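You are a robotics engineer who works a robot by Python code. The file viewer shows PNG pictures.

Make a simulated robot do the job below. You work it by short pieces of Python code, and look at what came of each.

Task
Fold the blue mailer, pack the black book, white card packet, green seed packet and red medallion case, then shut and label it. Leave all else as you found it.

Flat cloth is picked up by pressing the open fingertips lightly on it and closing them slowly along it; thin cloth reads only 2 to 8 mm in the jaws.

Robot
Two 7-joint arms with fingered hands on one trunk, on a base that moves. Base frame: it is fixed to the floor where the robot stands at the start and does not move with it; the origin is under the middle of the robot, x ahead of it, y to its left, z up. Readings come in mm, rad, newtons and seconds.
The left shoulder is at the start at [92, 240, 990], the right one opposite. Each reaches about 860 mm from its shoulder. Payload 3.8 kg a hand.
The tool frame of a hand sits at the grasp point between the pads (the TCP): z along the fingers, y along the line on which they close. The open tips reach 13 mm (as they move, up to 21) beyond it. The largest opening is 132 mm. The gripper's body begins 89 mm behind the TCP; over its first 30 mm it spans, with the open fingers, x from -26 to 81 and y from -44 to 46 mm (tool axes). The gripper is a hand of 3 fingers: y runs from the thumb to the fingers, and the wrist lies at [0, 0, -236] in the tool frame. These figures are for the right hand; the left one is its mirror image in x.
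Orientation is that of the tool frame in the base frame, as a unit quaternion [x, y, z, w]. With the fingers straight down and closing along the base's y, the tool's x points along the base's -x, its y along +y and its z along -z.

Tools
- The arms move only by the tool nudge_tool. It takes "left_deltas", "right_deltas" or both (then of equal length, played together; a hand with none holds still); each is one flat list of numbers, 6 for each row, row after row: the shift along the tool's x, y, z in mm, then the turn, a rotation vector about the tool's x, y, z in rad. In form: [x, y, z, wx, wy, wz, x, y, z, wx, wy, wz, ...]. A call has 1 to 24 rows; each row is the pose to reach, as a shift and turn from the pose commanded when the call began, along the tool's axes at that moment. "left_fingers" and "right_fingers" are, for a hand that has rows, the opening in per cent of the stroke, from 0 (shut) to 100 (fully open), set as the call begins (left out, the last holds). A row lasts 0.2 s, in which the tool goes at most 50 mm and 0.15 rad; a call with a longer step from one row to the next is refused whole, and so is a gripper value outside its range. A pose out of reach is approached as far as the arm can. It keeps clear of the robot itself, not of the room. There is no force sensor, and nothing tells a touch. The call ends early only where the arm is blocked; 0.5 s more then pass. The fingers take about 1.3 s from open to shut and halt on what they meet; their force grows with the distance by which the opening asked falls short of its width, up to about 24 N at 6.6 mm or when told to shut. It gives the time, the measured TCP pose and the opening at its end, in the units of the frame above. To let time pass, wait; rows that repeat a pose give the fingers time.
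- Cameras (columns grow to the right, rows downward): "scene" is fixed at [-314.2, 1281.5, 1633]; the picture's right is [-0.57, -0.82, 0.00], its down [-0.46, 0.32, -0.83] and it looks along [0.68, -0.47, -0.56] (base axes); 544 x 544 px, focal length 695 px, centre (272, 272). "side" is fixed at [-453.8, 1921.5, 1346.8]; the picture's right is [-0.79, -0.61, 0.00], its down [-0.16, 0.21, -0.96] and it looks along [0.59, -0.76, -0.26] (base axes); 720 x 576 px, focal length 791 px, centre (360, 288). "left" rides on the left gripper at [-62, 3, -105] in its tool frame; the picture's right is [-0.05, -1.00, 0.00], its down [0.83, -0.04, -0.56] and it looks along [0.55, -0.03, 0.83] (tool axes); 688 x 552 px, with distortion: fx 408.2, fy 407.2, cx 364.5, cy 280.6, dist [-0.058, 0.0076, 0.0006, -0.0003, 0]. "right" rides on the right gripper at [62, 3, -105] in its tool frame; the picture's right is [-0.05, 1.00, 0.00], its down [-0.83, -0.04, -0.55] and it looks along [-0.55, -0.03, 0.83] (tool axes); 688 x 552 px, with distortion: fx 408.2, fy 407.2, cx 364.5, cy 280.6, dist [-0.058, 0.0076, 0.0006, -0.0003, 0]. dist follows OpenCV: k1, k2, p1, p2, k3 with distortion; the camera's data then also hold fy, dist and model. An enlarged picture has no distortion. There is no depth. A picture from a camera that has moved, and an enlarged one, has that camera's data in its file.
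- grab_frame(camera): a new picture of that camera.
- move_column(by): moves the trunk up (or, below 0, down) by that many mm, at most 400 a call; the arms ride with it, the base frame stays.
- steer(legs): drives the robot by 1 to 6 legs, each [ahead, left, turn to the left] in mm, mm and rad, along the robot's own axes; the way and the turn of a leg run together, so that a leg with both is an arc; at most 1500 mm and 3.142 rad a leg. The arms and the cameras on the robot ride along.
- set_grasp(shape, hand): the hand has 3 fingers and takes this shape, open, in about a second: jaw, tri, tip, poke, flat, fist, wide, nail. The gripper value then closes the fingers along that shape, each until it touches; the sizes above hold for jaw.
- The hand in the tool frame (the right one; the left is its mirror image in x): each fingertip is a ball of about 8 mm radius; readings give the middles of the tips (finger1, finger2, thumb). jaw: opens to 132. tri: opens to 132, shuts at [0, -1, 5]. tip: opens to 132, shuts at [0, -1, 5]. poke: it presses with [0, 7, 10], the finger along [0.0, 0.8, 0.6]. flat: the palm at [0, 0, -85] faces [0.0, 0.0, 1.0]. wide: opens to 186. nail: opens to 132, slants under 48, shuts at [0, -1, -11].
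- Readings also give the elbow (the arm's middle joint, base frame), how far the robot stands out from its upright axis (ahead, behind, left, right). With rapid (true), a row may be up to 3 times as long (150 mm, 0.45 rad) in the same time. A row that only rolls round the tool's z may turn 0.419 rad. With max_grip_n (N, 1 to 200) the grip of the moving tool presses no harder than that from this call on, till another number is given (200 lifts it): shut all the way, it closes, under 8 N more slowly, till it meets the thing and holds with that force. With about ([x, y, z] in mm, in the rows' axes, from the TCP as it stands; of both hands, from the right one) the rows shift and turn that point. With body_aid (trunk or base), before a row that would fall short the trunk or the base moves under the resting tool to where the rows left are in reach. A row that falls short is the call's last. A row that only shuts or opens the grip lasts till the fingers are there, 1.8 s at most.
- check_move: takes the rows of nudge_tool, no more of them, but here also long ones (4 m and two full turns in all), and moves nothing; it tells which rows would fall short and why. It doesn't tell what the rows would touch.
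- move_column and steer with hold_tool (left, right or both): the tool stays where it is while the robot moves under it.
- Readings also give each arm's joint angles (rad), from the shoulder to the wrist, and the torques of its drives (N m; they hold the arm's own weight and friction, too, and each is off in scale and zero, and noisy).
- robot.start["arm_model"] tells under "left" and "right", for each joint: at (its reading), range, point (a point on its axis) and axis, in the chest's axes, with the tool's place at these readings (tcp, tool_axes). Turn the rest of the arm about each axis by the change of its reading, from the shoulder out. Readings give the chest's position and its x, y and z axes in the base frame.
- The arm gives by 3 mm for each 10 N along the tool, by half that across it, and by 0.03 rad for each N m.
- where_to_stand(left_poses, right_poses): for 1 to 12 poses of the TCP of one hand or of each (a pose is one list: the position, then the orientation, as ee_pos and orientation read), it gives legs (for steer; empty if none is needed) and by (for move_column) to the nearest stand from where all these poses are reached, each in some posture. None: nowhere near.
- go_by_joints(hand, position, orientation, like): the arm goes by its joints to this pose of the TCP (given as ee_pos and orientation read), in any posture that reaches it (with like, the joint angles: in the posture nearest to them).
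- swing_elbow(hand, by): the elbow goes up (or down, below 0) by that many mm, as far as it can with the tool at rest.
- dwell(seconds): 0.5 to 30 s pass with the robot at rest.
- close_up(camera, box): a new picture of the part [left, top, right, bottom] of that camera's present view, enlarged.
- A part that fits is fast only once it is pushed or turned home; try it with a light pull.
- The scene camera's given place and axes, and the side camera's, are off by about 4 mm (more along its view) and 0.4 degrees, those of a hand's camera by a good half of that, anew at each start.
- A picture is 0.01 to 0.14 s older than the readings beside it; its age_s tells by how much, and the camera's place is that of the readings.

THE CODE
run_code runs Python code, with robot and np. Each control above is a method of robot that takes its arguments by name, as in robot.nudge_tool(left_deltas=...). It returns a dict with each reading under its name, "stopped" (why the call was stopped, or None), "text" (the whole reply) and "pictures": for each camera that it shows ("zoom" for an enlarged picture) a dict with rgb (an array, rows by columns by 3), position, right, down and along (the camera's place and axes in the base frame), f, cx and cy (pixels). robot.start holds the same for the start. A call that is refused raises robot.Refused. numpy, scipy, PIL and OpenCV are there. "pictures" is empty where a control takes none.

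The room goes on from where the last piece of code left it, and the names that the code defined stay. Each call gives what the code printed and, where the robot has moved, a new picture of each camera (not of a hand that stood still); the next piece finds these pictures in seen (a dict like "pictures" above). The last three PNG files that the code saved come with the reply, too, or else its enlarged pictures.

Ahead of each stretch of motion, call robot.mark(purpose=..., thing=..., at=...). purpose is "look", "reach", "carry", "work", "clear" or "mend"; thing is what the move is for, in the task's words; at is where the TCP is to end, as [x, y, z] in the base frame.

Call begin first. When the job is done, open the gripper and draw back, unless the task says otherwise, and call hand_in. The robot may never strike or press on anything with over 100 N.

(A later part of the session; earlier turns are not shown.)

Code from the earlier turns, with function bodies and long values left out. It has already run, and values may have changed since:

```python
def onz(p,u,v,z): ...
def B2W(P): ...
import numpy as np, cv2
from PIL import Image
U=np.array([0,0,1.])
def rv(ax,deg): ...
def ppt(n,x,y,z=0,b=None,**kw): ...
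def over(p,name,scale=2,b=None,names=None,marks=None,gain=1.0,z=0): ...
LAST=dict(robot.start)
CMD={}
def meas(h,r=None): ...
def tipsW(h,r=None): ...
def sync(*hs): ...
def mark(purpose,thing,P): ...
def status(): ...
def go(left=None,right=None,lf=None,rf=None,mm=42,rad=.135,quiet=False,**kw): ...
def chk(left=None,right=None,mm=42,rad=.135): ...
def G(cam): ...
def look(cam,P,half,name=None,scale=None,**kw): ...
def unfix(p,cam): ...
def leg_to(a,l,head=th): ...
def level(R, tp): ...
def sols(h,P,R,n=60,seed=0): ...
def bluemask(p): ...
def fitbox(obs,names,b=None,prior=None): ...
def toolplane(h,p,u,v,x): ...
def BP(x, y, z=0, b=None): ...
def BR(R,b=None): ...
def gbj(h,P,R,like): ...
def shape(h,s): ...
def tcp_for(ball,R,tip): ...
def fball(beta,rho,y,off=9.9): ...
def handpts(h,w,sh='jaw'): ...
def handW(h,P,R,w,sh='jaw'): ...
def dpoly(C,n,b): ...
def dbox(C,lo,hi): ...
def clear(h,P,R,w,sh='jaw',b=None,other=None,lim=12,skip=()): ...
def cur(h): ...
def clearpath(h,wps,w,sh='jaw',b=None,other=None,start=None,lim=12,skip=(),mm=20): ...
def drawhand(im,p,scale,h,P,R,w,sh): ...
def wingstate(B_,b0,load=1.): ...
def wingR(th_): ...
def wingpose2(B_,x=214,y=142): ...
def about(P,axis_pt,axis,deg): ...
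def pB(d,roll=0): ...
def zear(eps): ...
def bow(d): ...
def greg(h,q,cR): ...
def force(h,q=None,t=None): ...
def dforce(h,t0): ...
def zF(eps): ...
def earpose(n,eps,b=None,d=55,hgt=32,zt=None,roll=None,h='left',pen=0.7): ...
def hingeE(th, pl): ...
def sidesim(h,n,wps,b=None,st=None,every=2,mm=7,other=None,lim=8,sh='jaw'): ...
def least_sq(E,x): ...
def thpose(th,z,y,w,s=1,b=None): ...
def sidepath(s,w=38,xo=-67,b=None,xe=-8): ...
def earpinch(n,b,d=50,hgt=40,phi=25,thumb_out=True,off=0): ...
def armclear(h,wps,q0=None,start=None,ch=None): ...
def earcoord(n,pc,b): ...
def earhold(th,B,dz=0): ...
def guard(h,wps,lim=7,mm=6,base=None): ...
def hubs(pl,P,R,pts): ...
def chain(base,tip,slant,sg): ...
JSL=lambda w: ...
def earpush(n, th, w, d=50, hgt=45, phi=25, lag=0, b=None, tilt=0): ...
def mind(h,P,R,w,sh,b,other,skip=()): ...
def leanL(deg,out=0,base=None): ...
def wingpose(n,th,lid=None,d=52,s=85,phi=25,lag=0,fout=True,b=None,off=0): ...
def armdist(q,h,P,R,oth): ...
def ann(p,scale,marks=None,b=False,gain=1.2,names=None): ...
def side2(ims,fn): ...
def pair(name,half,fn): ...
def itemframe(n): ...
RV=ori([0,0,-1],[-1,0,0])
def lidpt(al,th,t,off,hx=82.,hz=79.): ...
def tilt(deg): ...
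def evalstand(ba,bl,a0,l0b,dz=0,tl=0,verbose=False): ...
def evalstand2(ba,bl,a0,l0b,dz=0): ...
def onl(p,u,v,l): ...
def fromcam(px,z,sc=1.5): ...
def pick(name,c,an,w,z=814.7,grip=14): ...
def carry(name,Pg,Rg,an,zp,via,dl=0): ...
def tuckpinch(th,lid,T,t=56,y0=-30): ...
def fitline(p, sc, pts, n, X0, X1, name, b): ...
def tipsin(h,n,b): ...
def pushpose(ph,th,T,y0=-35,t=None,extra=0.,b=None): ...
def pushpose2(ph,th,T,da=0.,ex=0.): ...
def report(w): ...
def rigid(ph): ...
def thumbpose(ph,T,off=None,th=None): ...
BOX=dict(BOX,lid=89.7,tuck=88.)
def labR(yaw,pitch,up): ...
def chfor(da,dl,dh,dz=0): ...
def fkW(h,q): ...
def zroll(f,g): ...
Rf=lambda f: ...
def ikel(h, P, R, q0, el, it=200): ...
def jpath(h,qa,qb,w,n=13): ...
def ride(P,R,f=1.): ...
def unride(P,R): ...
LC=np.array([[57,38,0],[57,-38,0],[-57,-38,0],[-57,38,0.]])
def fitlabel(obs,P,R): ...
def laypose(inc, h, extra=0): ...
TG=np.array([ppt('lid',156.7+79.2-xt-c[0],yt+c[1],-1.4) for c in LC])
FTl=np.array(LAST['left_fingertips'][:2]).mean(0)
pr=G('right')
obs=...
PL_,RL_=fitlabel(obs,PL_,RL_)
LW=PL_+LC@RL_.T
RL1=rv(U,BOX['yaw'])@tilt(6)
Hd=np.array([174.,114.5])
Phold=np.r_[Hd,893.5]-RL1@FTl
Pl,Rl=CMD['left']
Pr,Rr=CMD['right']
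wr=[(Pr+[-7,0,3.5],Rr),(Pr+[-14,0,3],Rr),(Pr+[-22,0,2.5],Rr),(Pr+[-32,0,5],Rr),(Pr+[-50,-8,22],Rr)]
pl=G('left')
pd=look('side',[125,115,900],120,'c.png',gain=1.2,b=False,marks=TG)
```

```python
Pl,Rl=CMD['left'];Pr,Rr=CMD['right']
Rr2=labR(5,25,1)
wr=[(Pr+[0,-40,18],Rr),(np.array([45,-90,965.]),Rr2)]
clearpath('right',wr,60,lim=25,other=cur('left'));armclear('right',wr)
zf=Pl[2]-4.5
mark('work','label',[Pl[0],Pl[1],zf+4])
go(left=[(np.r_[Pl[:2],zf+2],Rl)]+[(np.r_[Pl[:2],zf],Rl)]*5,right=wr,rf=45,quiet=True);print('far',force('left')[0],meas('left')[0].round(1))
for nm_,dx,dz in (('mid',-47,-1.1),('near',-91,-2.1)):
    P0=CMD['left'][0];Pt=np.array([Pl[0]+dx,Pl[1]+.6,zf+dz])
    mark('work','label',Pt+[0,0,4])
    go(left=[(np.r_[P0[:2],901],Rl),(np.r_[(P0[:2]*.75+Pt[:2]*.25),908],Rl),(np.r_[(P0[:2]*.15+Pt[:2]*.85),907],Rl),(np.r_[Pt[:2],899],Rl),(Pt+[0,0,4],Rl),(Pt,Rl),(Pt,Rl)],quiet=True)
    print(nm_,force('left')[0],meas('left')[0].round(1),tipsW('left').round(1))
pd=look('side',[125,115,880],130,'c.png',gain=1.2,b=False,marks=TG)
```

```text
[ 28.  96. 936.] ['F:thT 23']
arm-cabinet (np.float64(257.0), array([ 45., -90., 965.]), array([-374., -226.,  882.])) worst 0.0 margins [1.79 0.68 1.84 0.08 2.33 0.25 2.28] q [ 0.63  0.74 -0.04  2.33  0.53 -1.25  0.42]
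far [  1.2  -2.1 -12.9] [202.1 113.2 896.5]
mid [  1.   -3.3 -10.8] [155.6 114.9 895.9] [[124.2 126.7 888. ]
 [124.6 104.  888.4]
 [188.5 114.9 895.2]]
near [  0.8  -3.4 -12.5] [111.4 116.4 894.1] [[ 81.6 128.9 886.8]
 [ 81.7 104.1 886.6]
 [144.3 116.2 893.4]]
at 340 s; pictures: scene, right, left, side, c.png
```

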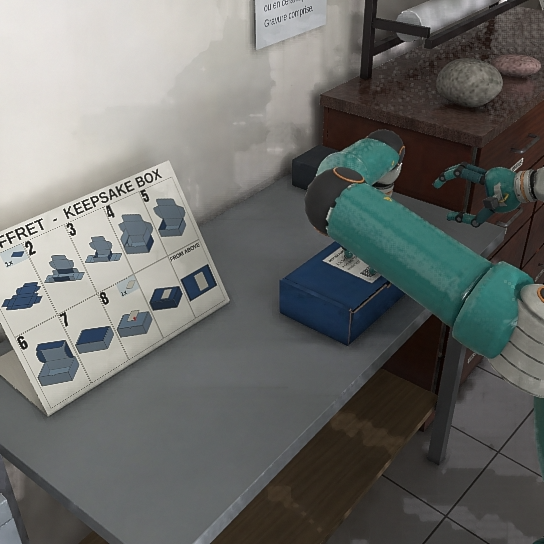

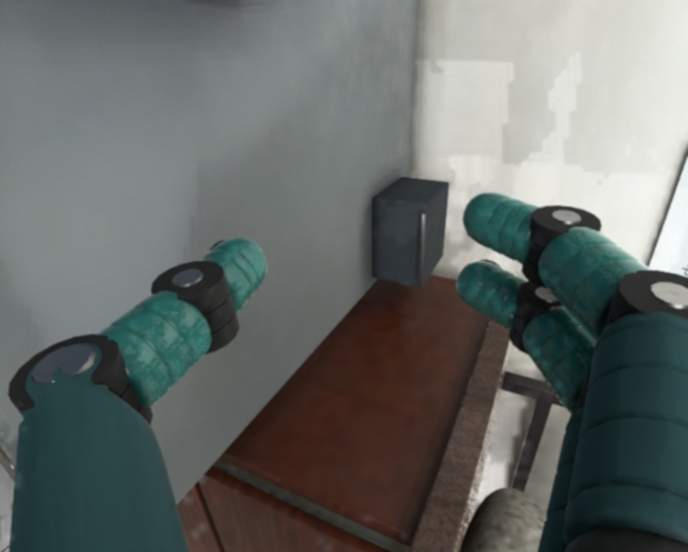

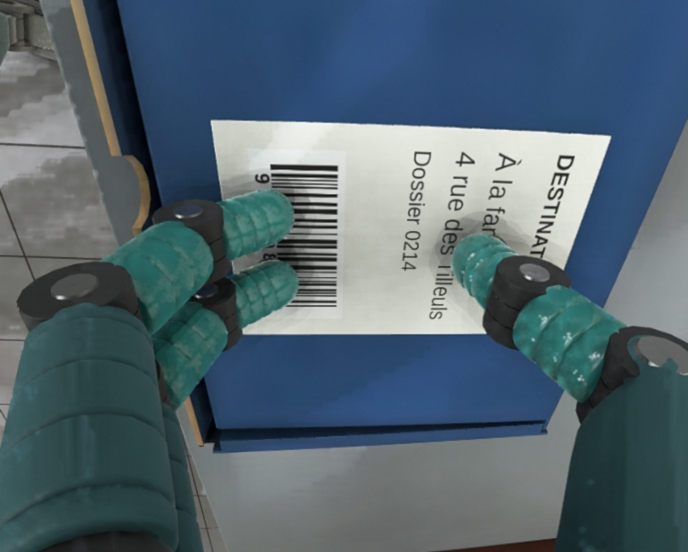

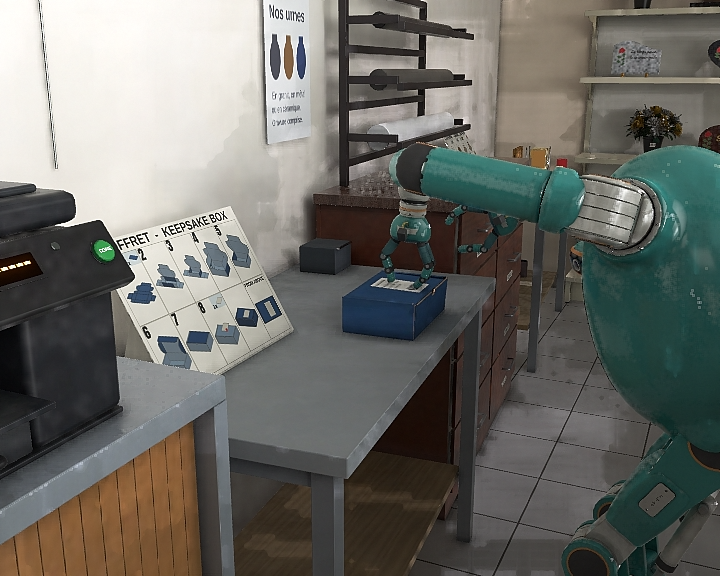

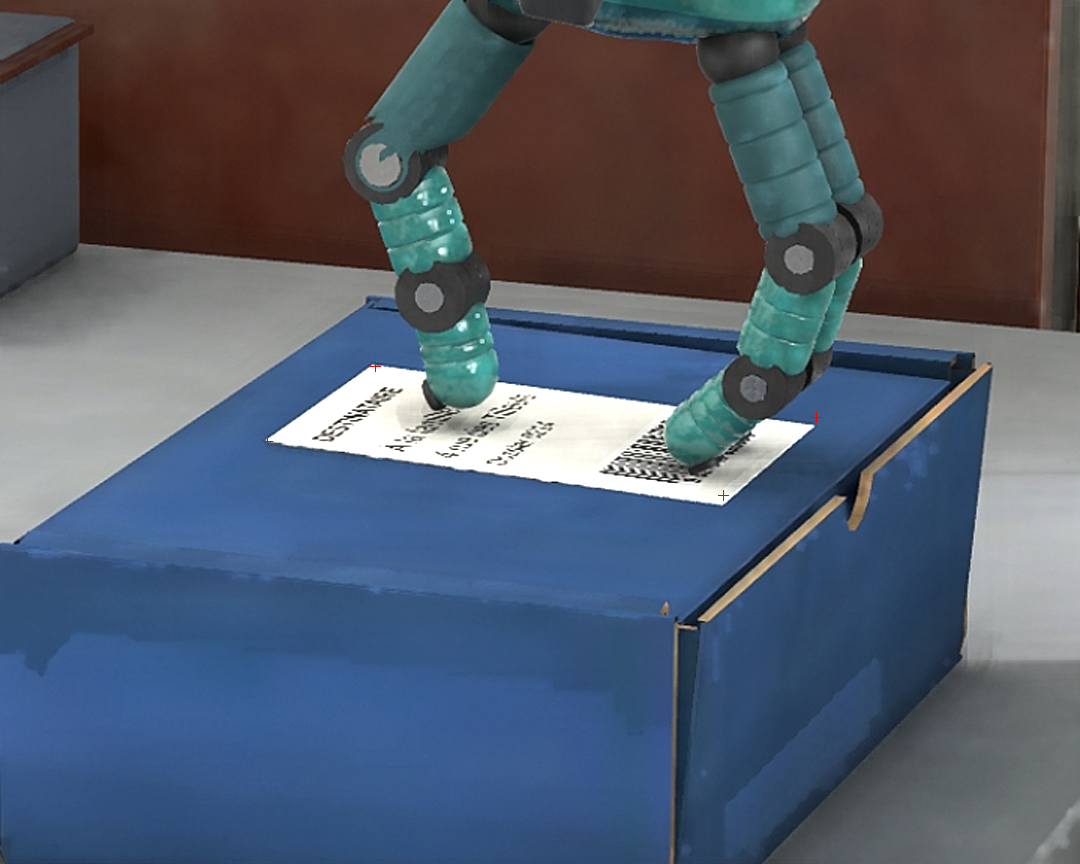

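```python
ref=look('side',[125,115,880],130)
P0,R0=CMD['left']
mark('work','label',P0+[0,-7,5.6])
go(left=[(P0+[0,0,5.4],R0)],quiet=True);f0=force('left')[0];z0=meas('left')[0]
go(left=[(P0+[0,-7,5.4],R0,3.5)],quiet=True);print(f0,z0.round(1),force('left')[0],meas('left')[0].round(1),tipsW('left').round(1))
pd=look('side',[125,115,880],130,'c.png',gain=1.2,b=False,marks=TG);over(G('left'),'a.png',1.5,b=False)
d=np.abs(pd['rgb'].astype(int)-ref['rgb'].astype(int)).sum(-1);Image.fromarray(np.clip(d*1.5,0,255).astype(np.uint8)).resize((1080,864)).save('b.png')
```

```text
[-1.8 -3.3 -5.2] [113.8 116.8 895.2] [-1.6 -3.1 -4.6] [113.1 109.8 894.8] [[ 81.7 121.9 886.8]
 [ 80.9  97.8 886.7]
 [146.  109.7 894.3]]
at 341 s; pictures: scene, left, side, c.png, a.png, b.png
```

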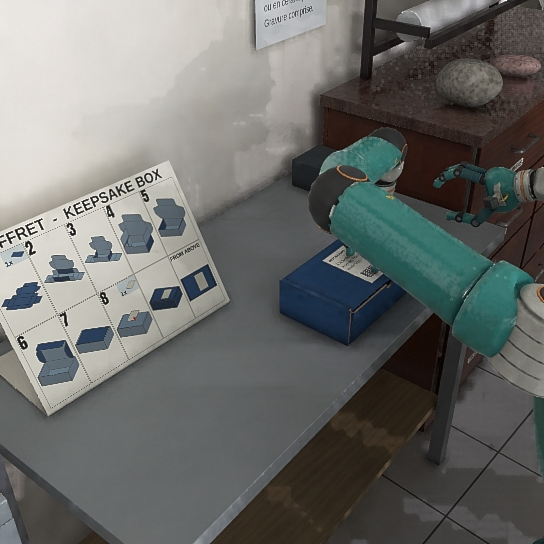

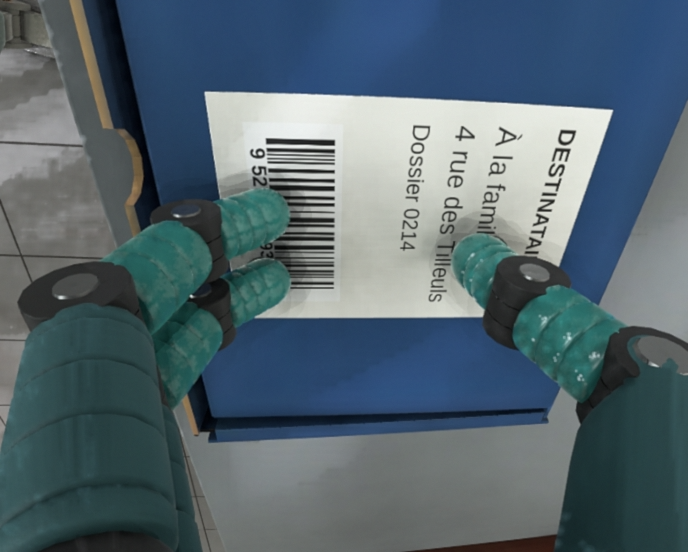

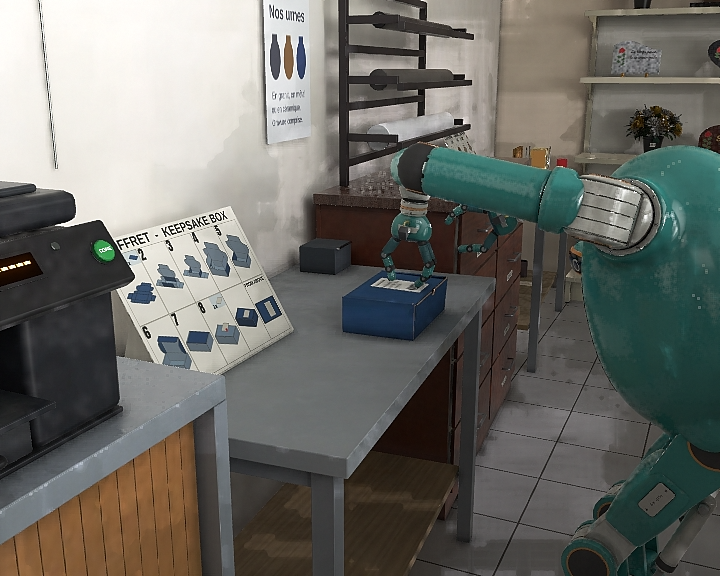

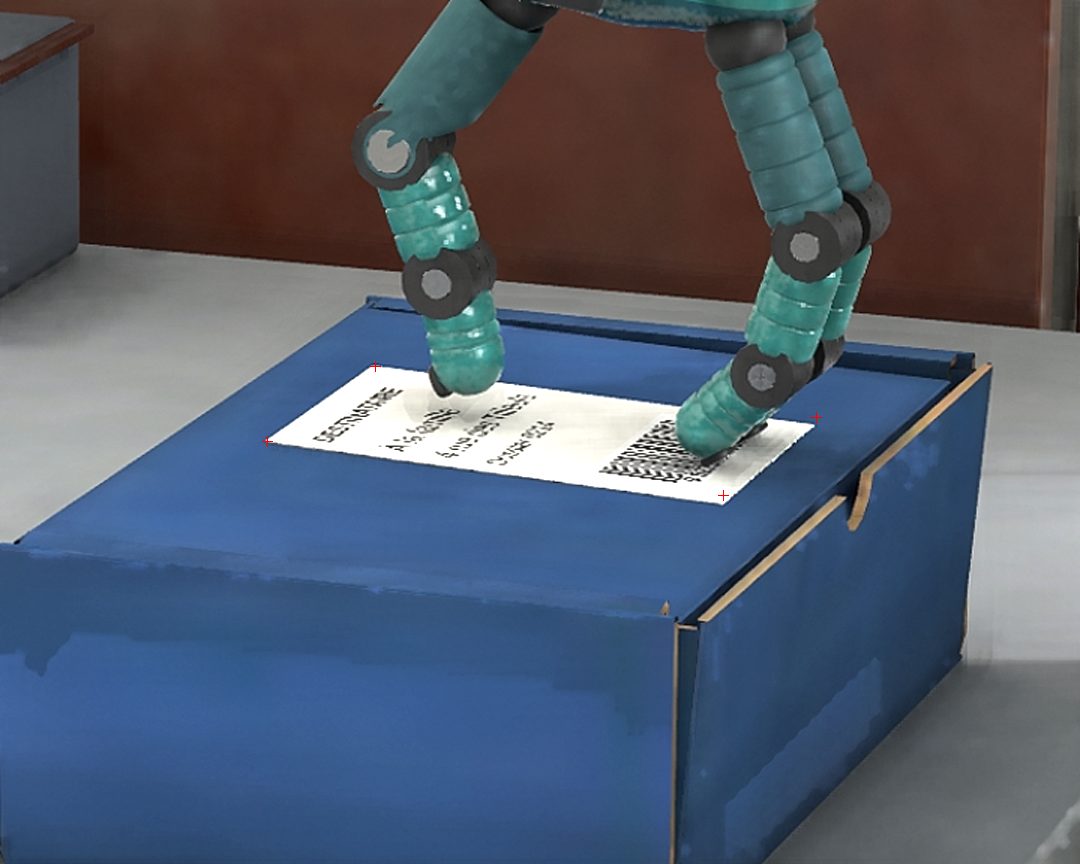

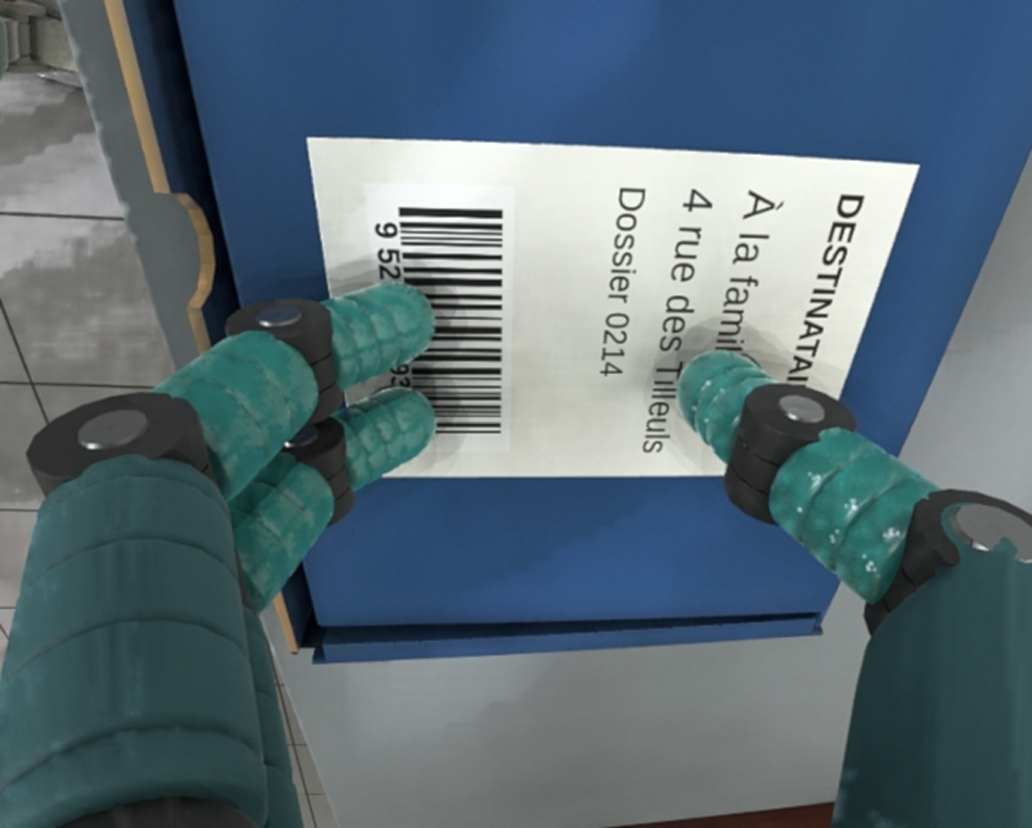

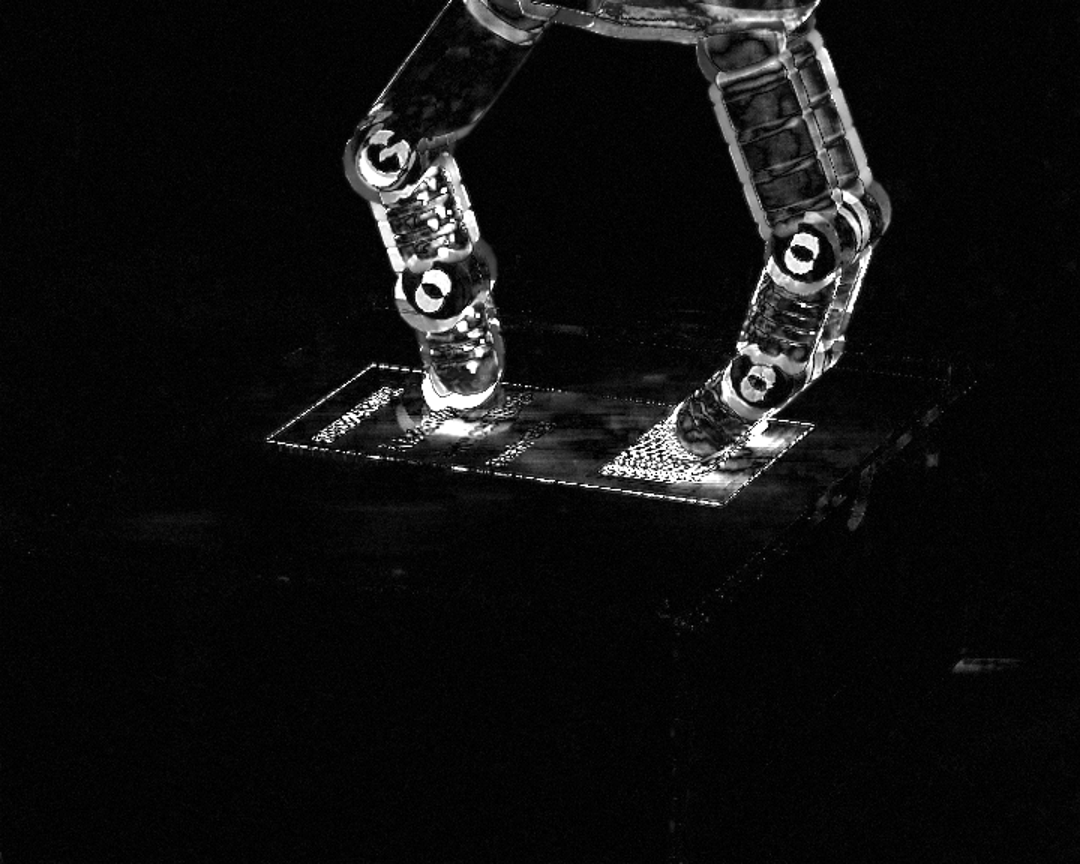

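```python
P0,R0=CMD['left'];RL0=rv(U,BOX['yaw'])@RV
Ph=np.array([128.,115,922])
mark('reach','label',Ph)
go(left=[(P0+[0,0,8],R0),(Ph,RL0,14)],quiet=True)
shape('left','poke');sync('left');print(tipsW('left').round(1))
pd=look('side',[125,115,920],130,'c.png',gain=1.2,b=False);over(G('left'),'a.png',1.5,b=False)
```

```text
poke [[-11.6, 15.8, -17.2], [12.0, 15.0, -17.4], [0.4, 27.5, -13.6]] 0.1
[[112.8 128.5 938.3]
 [113.4 104.9 938.5]
 [101.  116.7 934.7]]
at 345 s; pictures: scene, left, side, c.png, a.png
```

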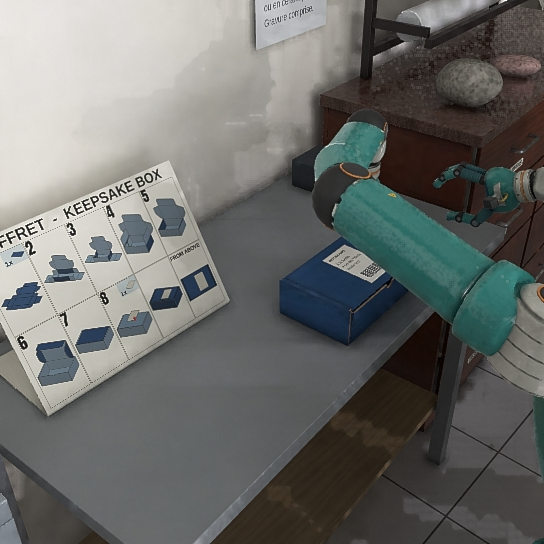

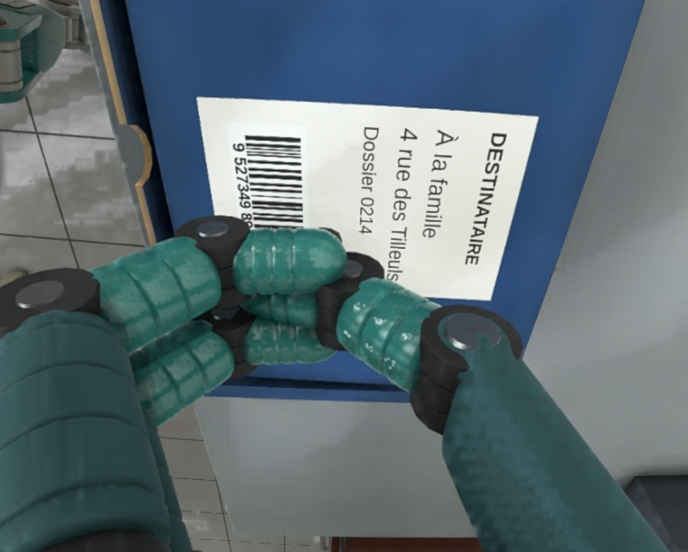

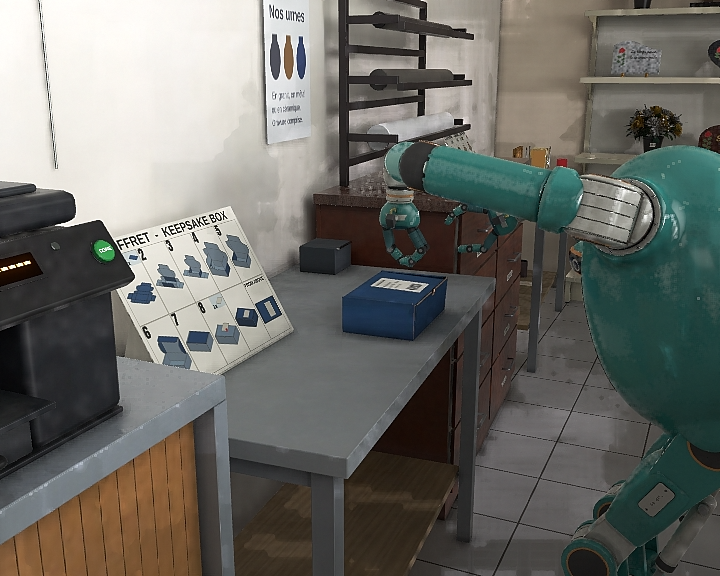

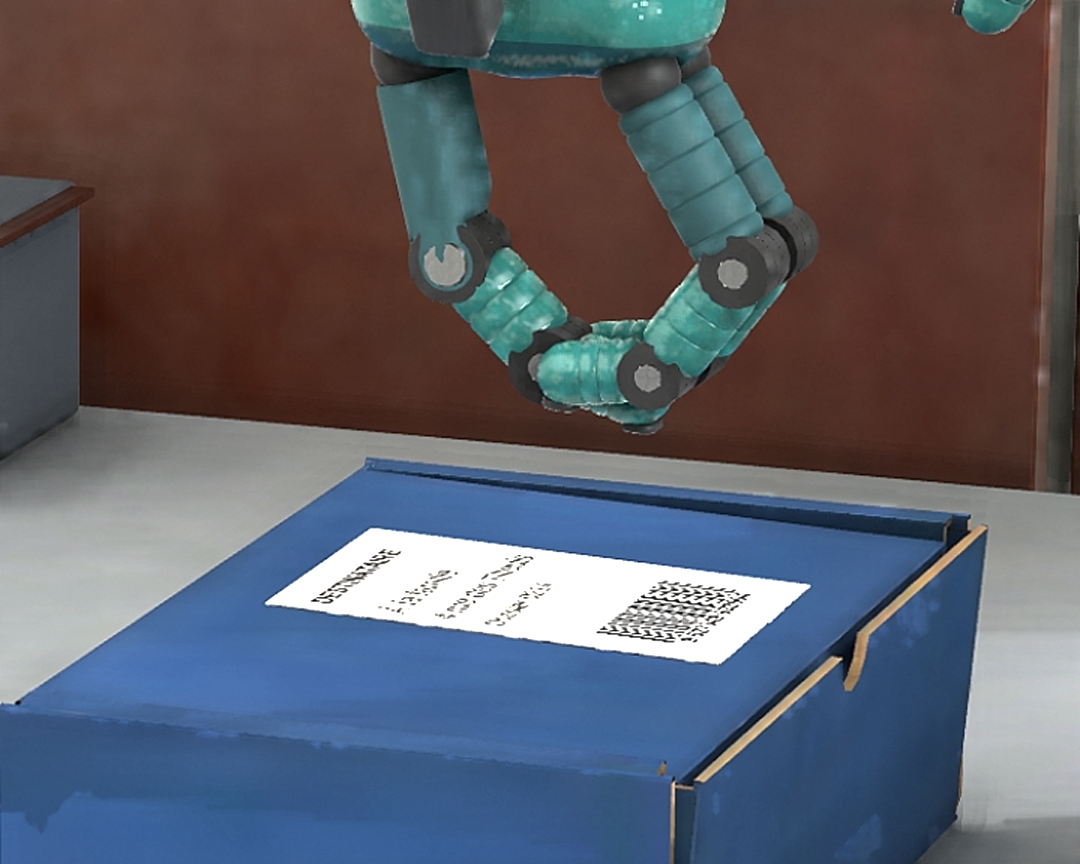

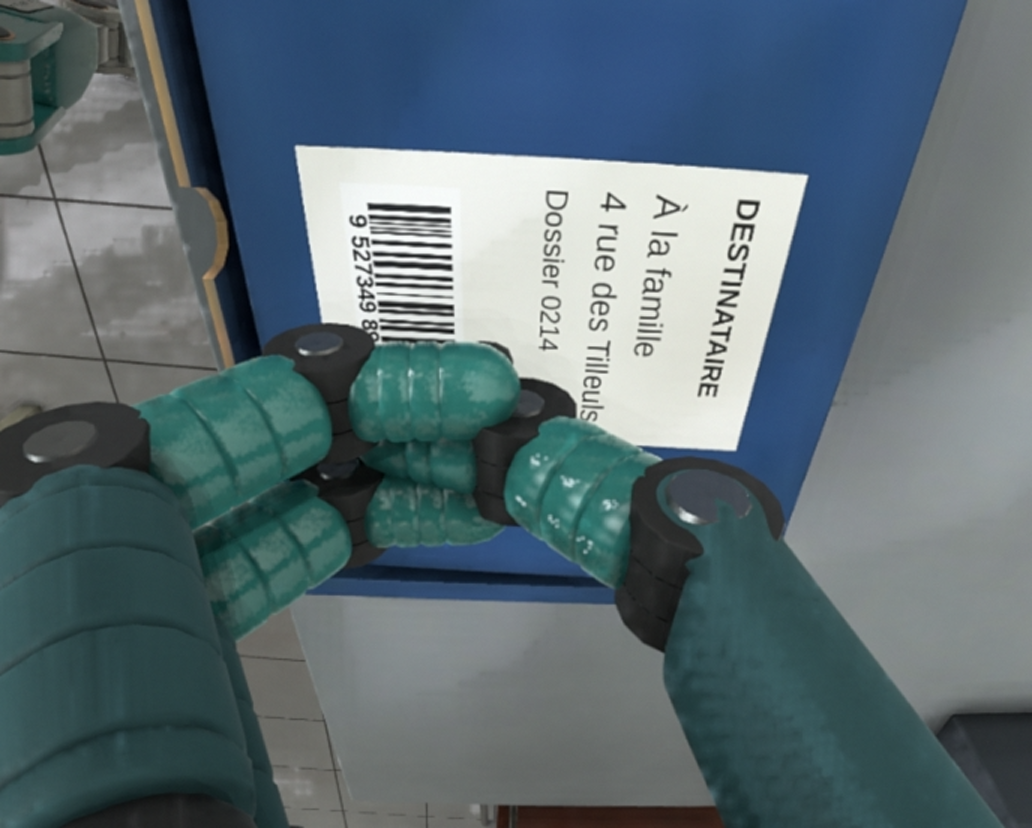

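```python
import inspect
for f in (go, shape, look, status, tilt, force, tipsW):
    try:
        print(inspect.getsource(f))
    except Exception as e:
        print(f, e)
status()
look('side',[125,115,880],130,'s1.png')
look('scene',[125,115,880],150,'s2.png')
```

```text
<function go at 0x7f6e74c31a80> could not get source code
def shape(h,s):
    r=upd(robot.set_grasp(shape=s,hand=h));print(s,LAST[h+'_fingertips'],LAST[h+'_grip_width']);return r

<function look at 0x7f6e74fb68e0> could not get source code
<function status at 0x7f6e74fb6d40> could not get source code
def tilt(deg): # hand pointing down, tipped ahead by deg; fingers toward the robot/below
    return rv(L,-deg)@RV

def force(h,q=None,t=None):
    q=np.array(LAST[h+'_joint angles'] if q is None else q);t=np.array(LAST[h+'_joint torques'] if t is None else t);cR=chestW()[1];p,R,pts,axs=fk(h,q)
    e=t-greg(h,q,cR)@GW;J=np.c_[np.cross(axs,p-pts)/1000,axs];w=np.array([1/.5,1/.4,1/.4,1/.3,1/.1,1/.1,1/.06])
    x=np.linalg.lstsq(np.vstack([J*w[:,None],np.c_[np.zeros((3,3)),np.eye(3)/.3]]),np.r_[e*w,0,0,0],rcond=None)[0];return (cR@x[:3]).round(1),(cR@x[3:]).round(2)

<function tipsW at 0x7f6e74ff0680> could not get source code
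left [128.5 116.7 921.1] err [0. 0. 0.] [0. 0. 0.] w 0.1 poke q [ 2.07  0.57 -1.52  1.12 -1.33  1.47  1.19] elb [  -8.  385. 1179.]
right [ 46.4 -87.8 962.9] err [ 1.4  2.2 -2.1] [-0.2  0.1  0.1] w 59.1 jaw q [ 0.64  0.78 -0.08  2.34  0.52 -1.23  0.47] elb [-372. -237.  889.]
at 345 s; pictures: s1.png, s2.png
```

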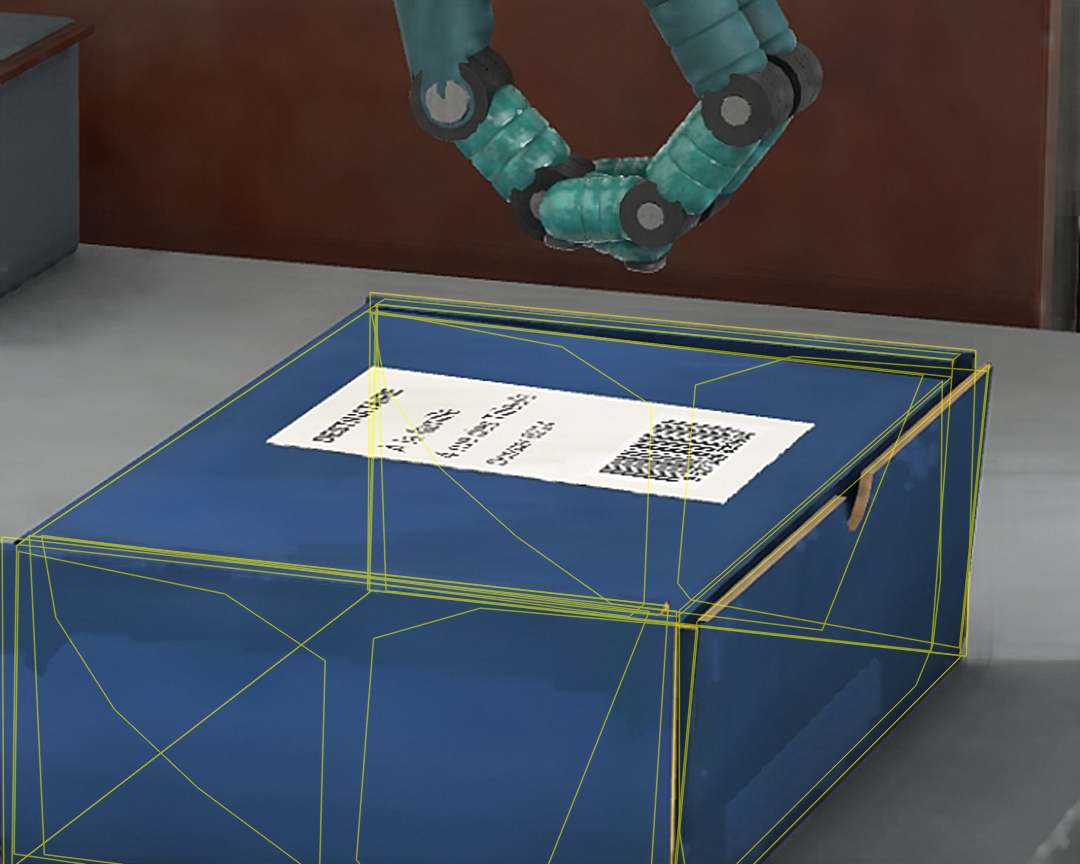

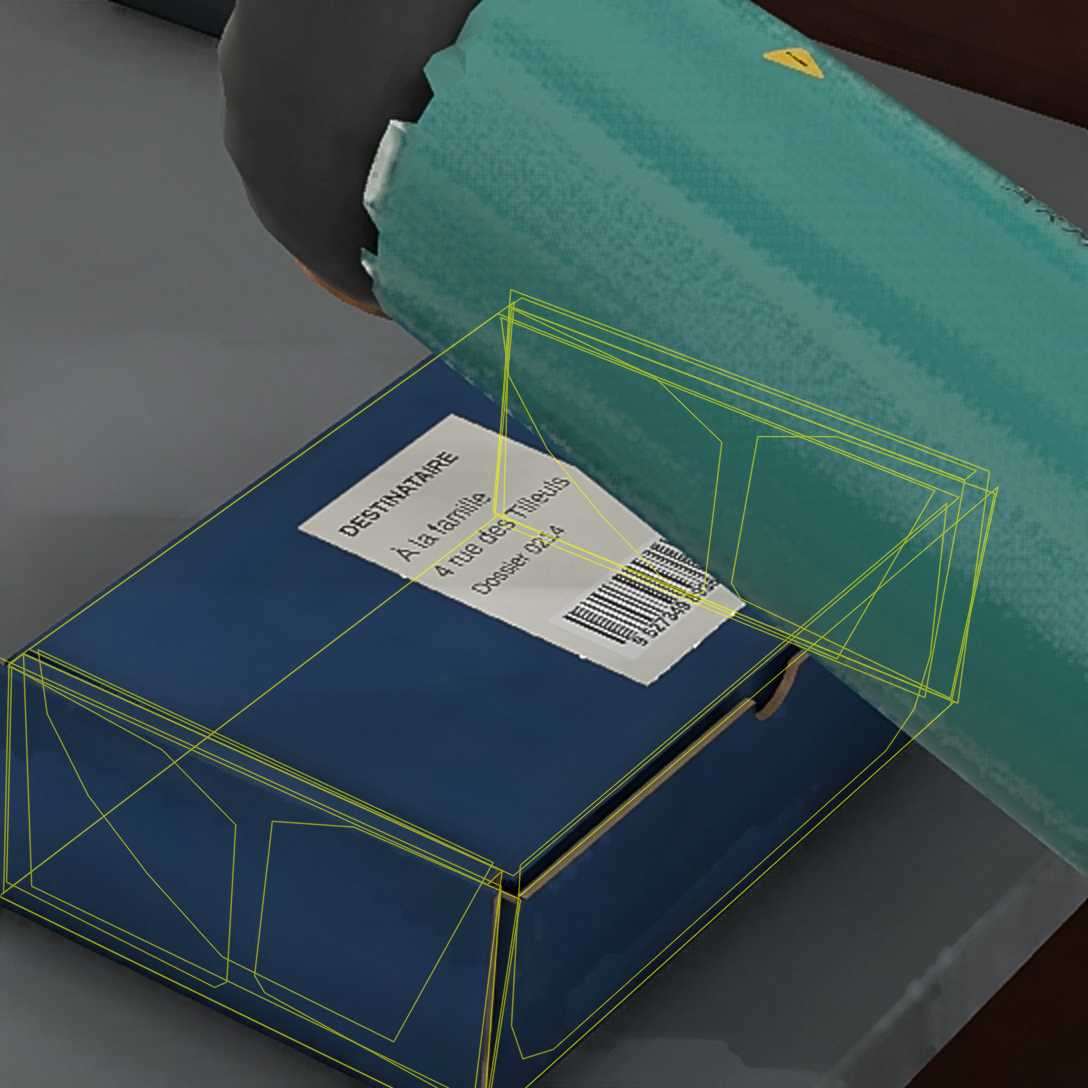

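```python
from PIL import Image
for c in ('scene','side'):
    p=robot.grab_frame(camera=c)['pictures'][c]
    Image.fromarray(p['rgb']).resize((p['rgb'].shape[1]*2,p['rgb'].shape[0]*2),Image.LANCZOS).save(f'full_{c}.png')
p=robot.grab_frame(camera='left')['pictures']['left']
Image.fromarray(p['rgb']).save('full_left.png')
print(LAST['left_fingertips'])
print(LAST['text'][:1500])
```

```text
[[-11.6, 15.8, -17.2], [12.0, 15.0, -17.4], [0.4, 27.5, -13.6]]
clock: 344.8
left_ee_pos: [531.8, 499.7, 921.1]
left_orientation: [0.799, -0.601, 0.0, -0.001]
left_grip_width: 0.1
left_shape: poke
left_fingertips: [[-11.6, 15.8, -17.2], [12.0, 15.0, -17.4], [0.4, 27.5, -13.6]]
left_joint angles: [2.066, 0.569, -1.524, 1.117, -1.333, 1.473, 1.194]
left_joint torques: [16.7, 3.24, 5.21, -0.48, 0.08, 0.05, 0.0]
left_elbow: [323.3, 717.0, 1179.0]
right_ee_pos: [512.3, 280.2, 962.9]
right_orientation: [0.472, 0.7, 0.444, 0.302]
right_grip_width: 59.1
right_shape: jaw
right_fingertips: [[12.2, 37.9, 5.5], [-12.5, 36.8, 5.0], [-0.1, -38.8, 4.2]]
right_joint angles: [0.642, 0.78, -0.075, 2.337, 0.517, -1.234, 0.471]
right_joint torques: [6.72, 6.87, 4.21, 3.94, -0.34, 1.03, -0.11]
right_elbow: [155.3, 16.3, 889.0]
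trunk travel left (down, up): [-416.0, 65.0]
robot x, y, heading: [-51.9, 450.4, 0.051]
stands out: [636.0, 280.0, 317.0, 521.0]
chest position: [-25.2, 452.2, 1116.6]
chest axes: [[0.9287, 0.051, -0.3673], [-0.0549, 0.9985, 0.0], [0.3667, 0.0201, 0.9301]]
at 345 s; pictures: full_scene.png, full_side.png, full_left.png
```

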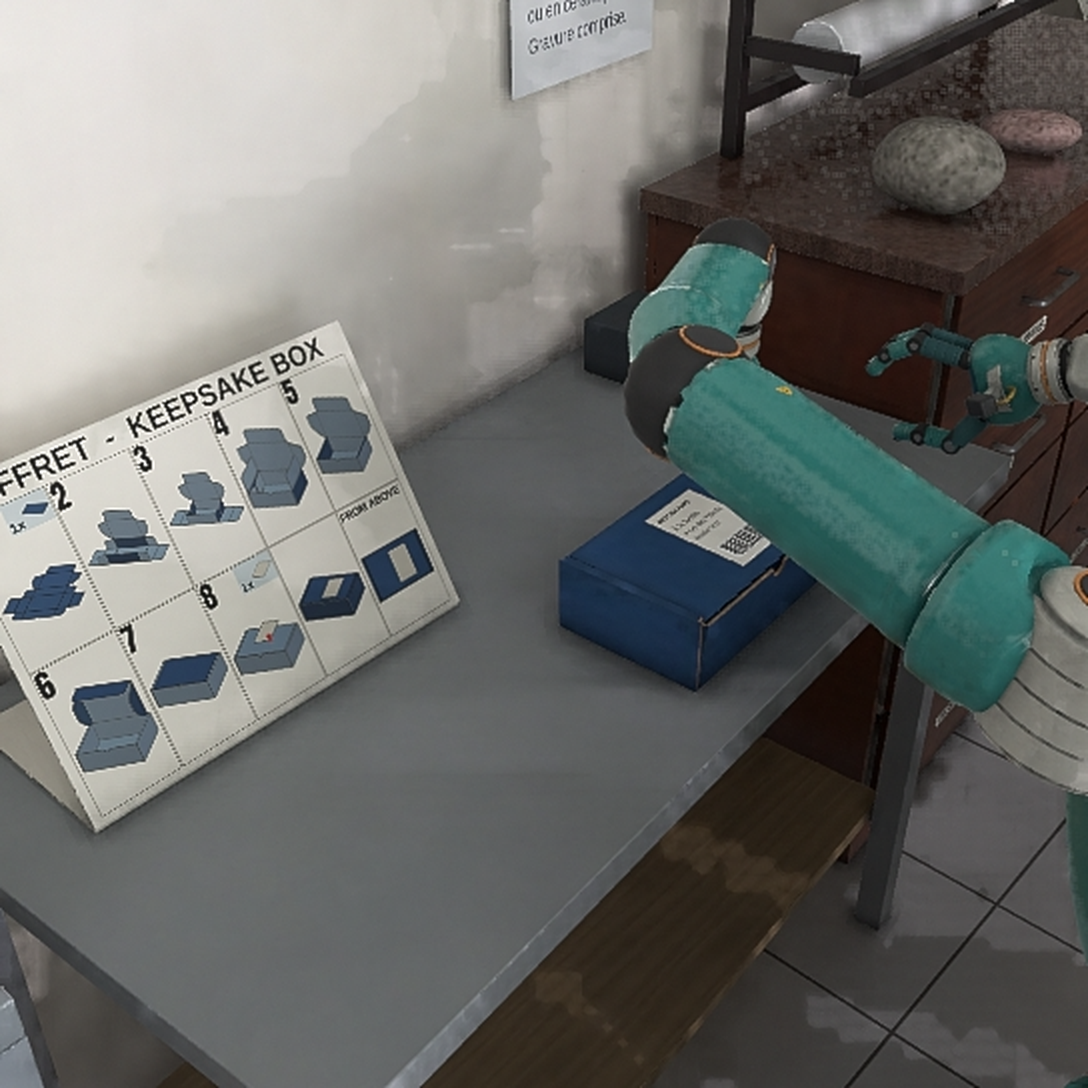

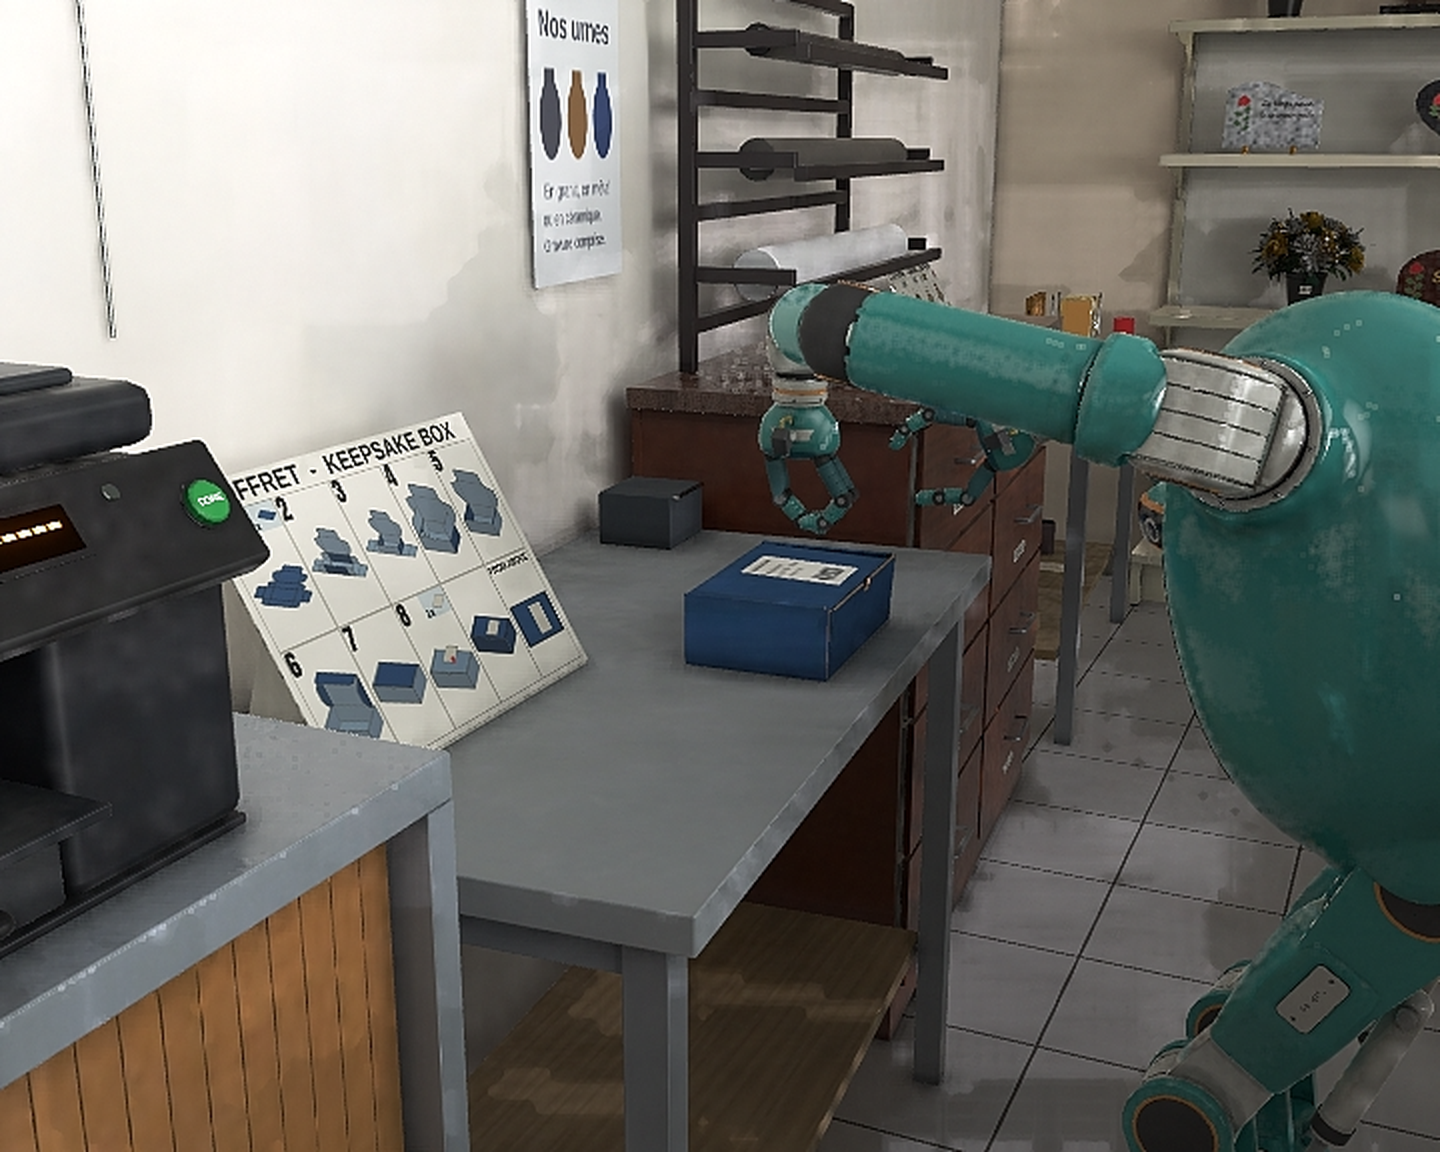

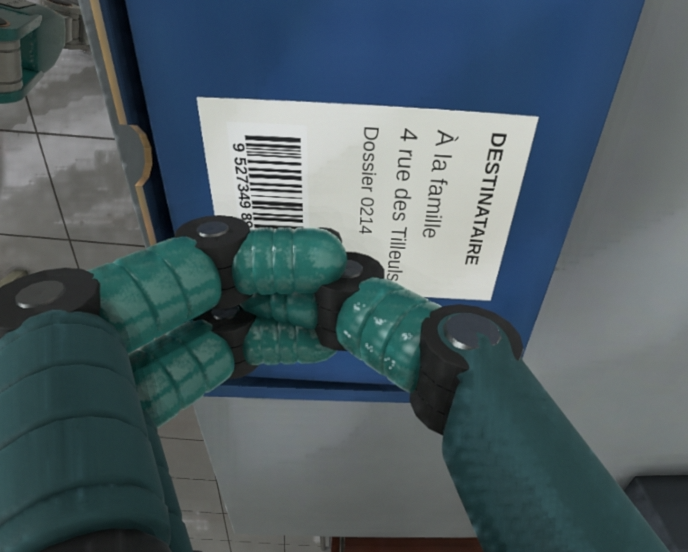

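```python
print(CMD['left'])
print(TG)
Rs=rv(np.array([1.,0,0]),-25)@RV
print(RV,Rs)
cF=np.array([-12,28,5.])
def PS(a,l,h): # h = height of the ball's underside over the lid
    lid=879+2*(a-45)/160
    return np.array([a,l,lid+8+h])-Rs@cF
print(PS(80,115,0),PS(170,115,0))
try:
    print(chk(left=[(PS(82,115,12),Rs),(PS(82,115,-1),Rs),(PS(170,115,-1),Rs),(PS(170,130,40),Rs),(np.array([90,330,1000.]),Rs)]))
except Exception as e: print('ERR',e)
```

```text
(array([128.52546569, 116.73433372, 921.1       ]), array([[-0.01222049, -0.99992403,  0.00161321],
       [-0.9999246 ,  0.0122224 ,  0.00118285],
       [-0.00120248, -0.00159863, -0.999998  ]]))
[[182.12459323 149.92207898 880.95652835]
 [181.20199579  73.92767909 880.95652835]
 [ 67.22251647  75.3114281  879.29414082]
 [ 68.14511391 151.30582799 879.29414082]]
[[-0. -1.  0.]
 [-1.  0.  0.]
 [-0.  0. -1.]] [[ 0.         -1.          0.        ]
 [-0.90630779  0.         -0.42261826]
 [ 0.42261826  0.         -0.90630779]]
[108.         106.23739786 897.04045808] [198.         106.23739786 898.16545808]
every row is in reach
left fingertips at the last pose, as now bent (base frame): [[412.0, 705.0, 1013.0], [419.0, 684.0, 1022.0], [404.0, 689.0, 1013.0]]
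None
at 345 s; pictures: scene, side
```

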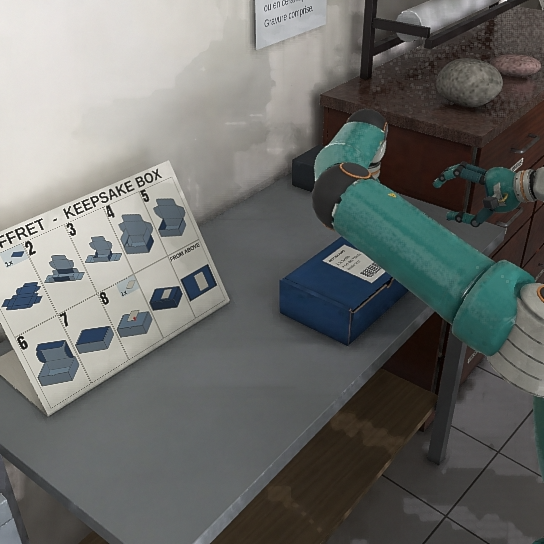

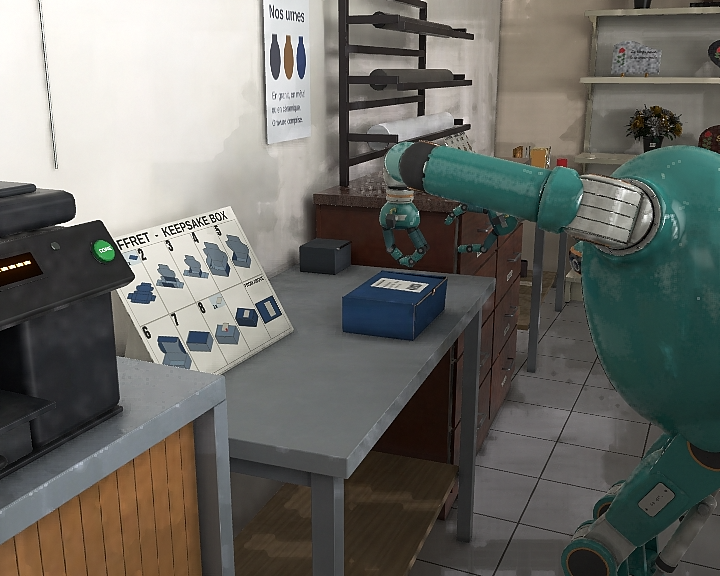

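```python
ref_side=robot.close_up(camera='side',box=[335,245,455,341])['pictures']['zoom']['rgb'].copy()
mark('reach','label',PS(82,115,0))
shape('left','jaw')
go(left=[(PS(82,115,10),Rs,20),(PS(82,115,2),Rs,5)],lf=30)
print(force('left'),tipsW('left'))
look('side',[125,115,880],110,'s1.png',b=False)
```

```text
jaw [[-11.8, 73.6, 4.8], [12.7, 69.7, 6.3], [0.0, -70.3, 6.2]] 129.7
left [110.4 103.9 897.5] err [ 0.4 -2.3 -1.6] [0.1 0.1 0.2] w 45.6 jaw q [ 1.88  0.84 -1.42  1.5  -1.36  1.03  1.26] elb [   3.  479. 1148.]
right [ 46.3 -87.7 962.9] err [ 1.3  2.3 -2.1] [-0.4  0.   0.1] w 59.1 jaw q [ 0.64  0.78 -0.07  2.34  0.52 -1.24  0.47] elb [-373. -236.  890.]
(array([-1.9, -1.5, -0.7]), array([ 0.23, -0.39,  0.16])) [[ 81.51361555 111.92580155 887.61908121]
 [ 81.29063762  91.00509963 897.89062014]
 [145.15201127 101.83950359 893.17886392]]
at 347 s; pictures: scene, left, side, s1.png
```

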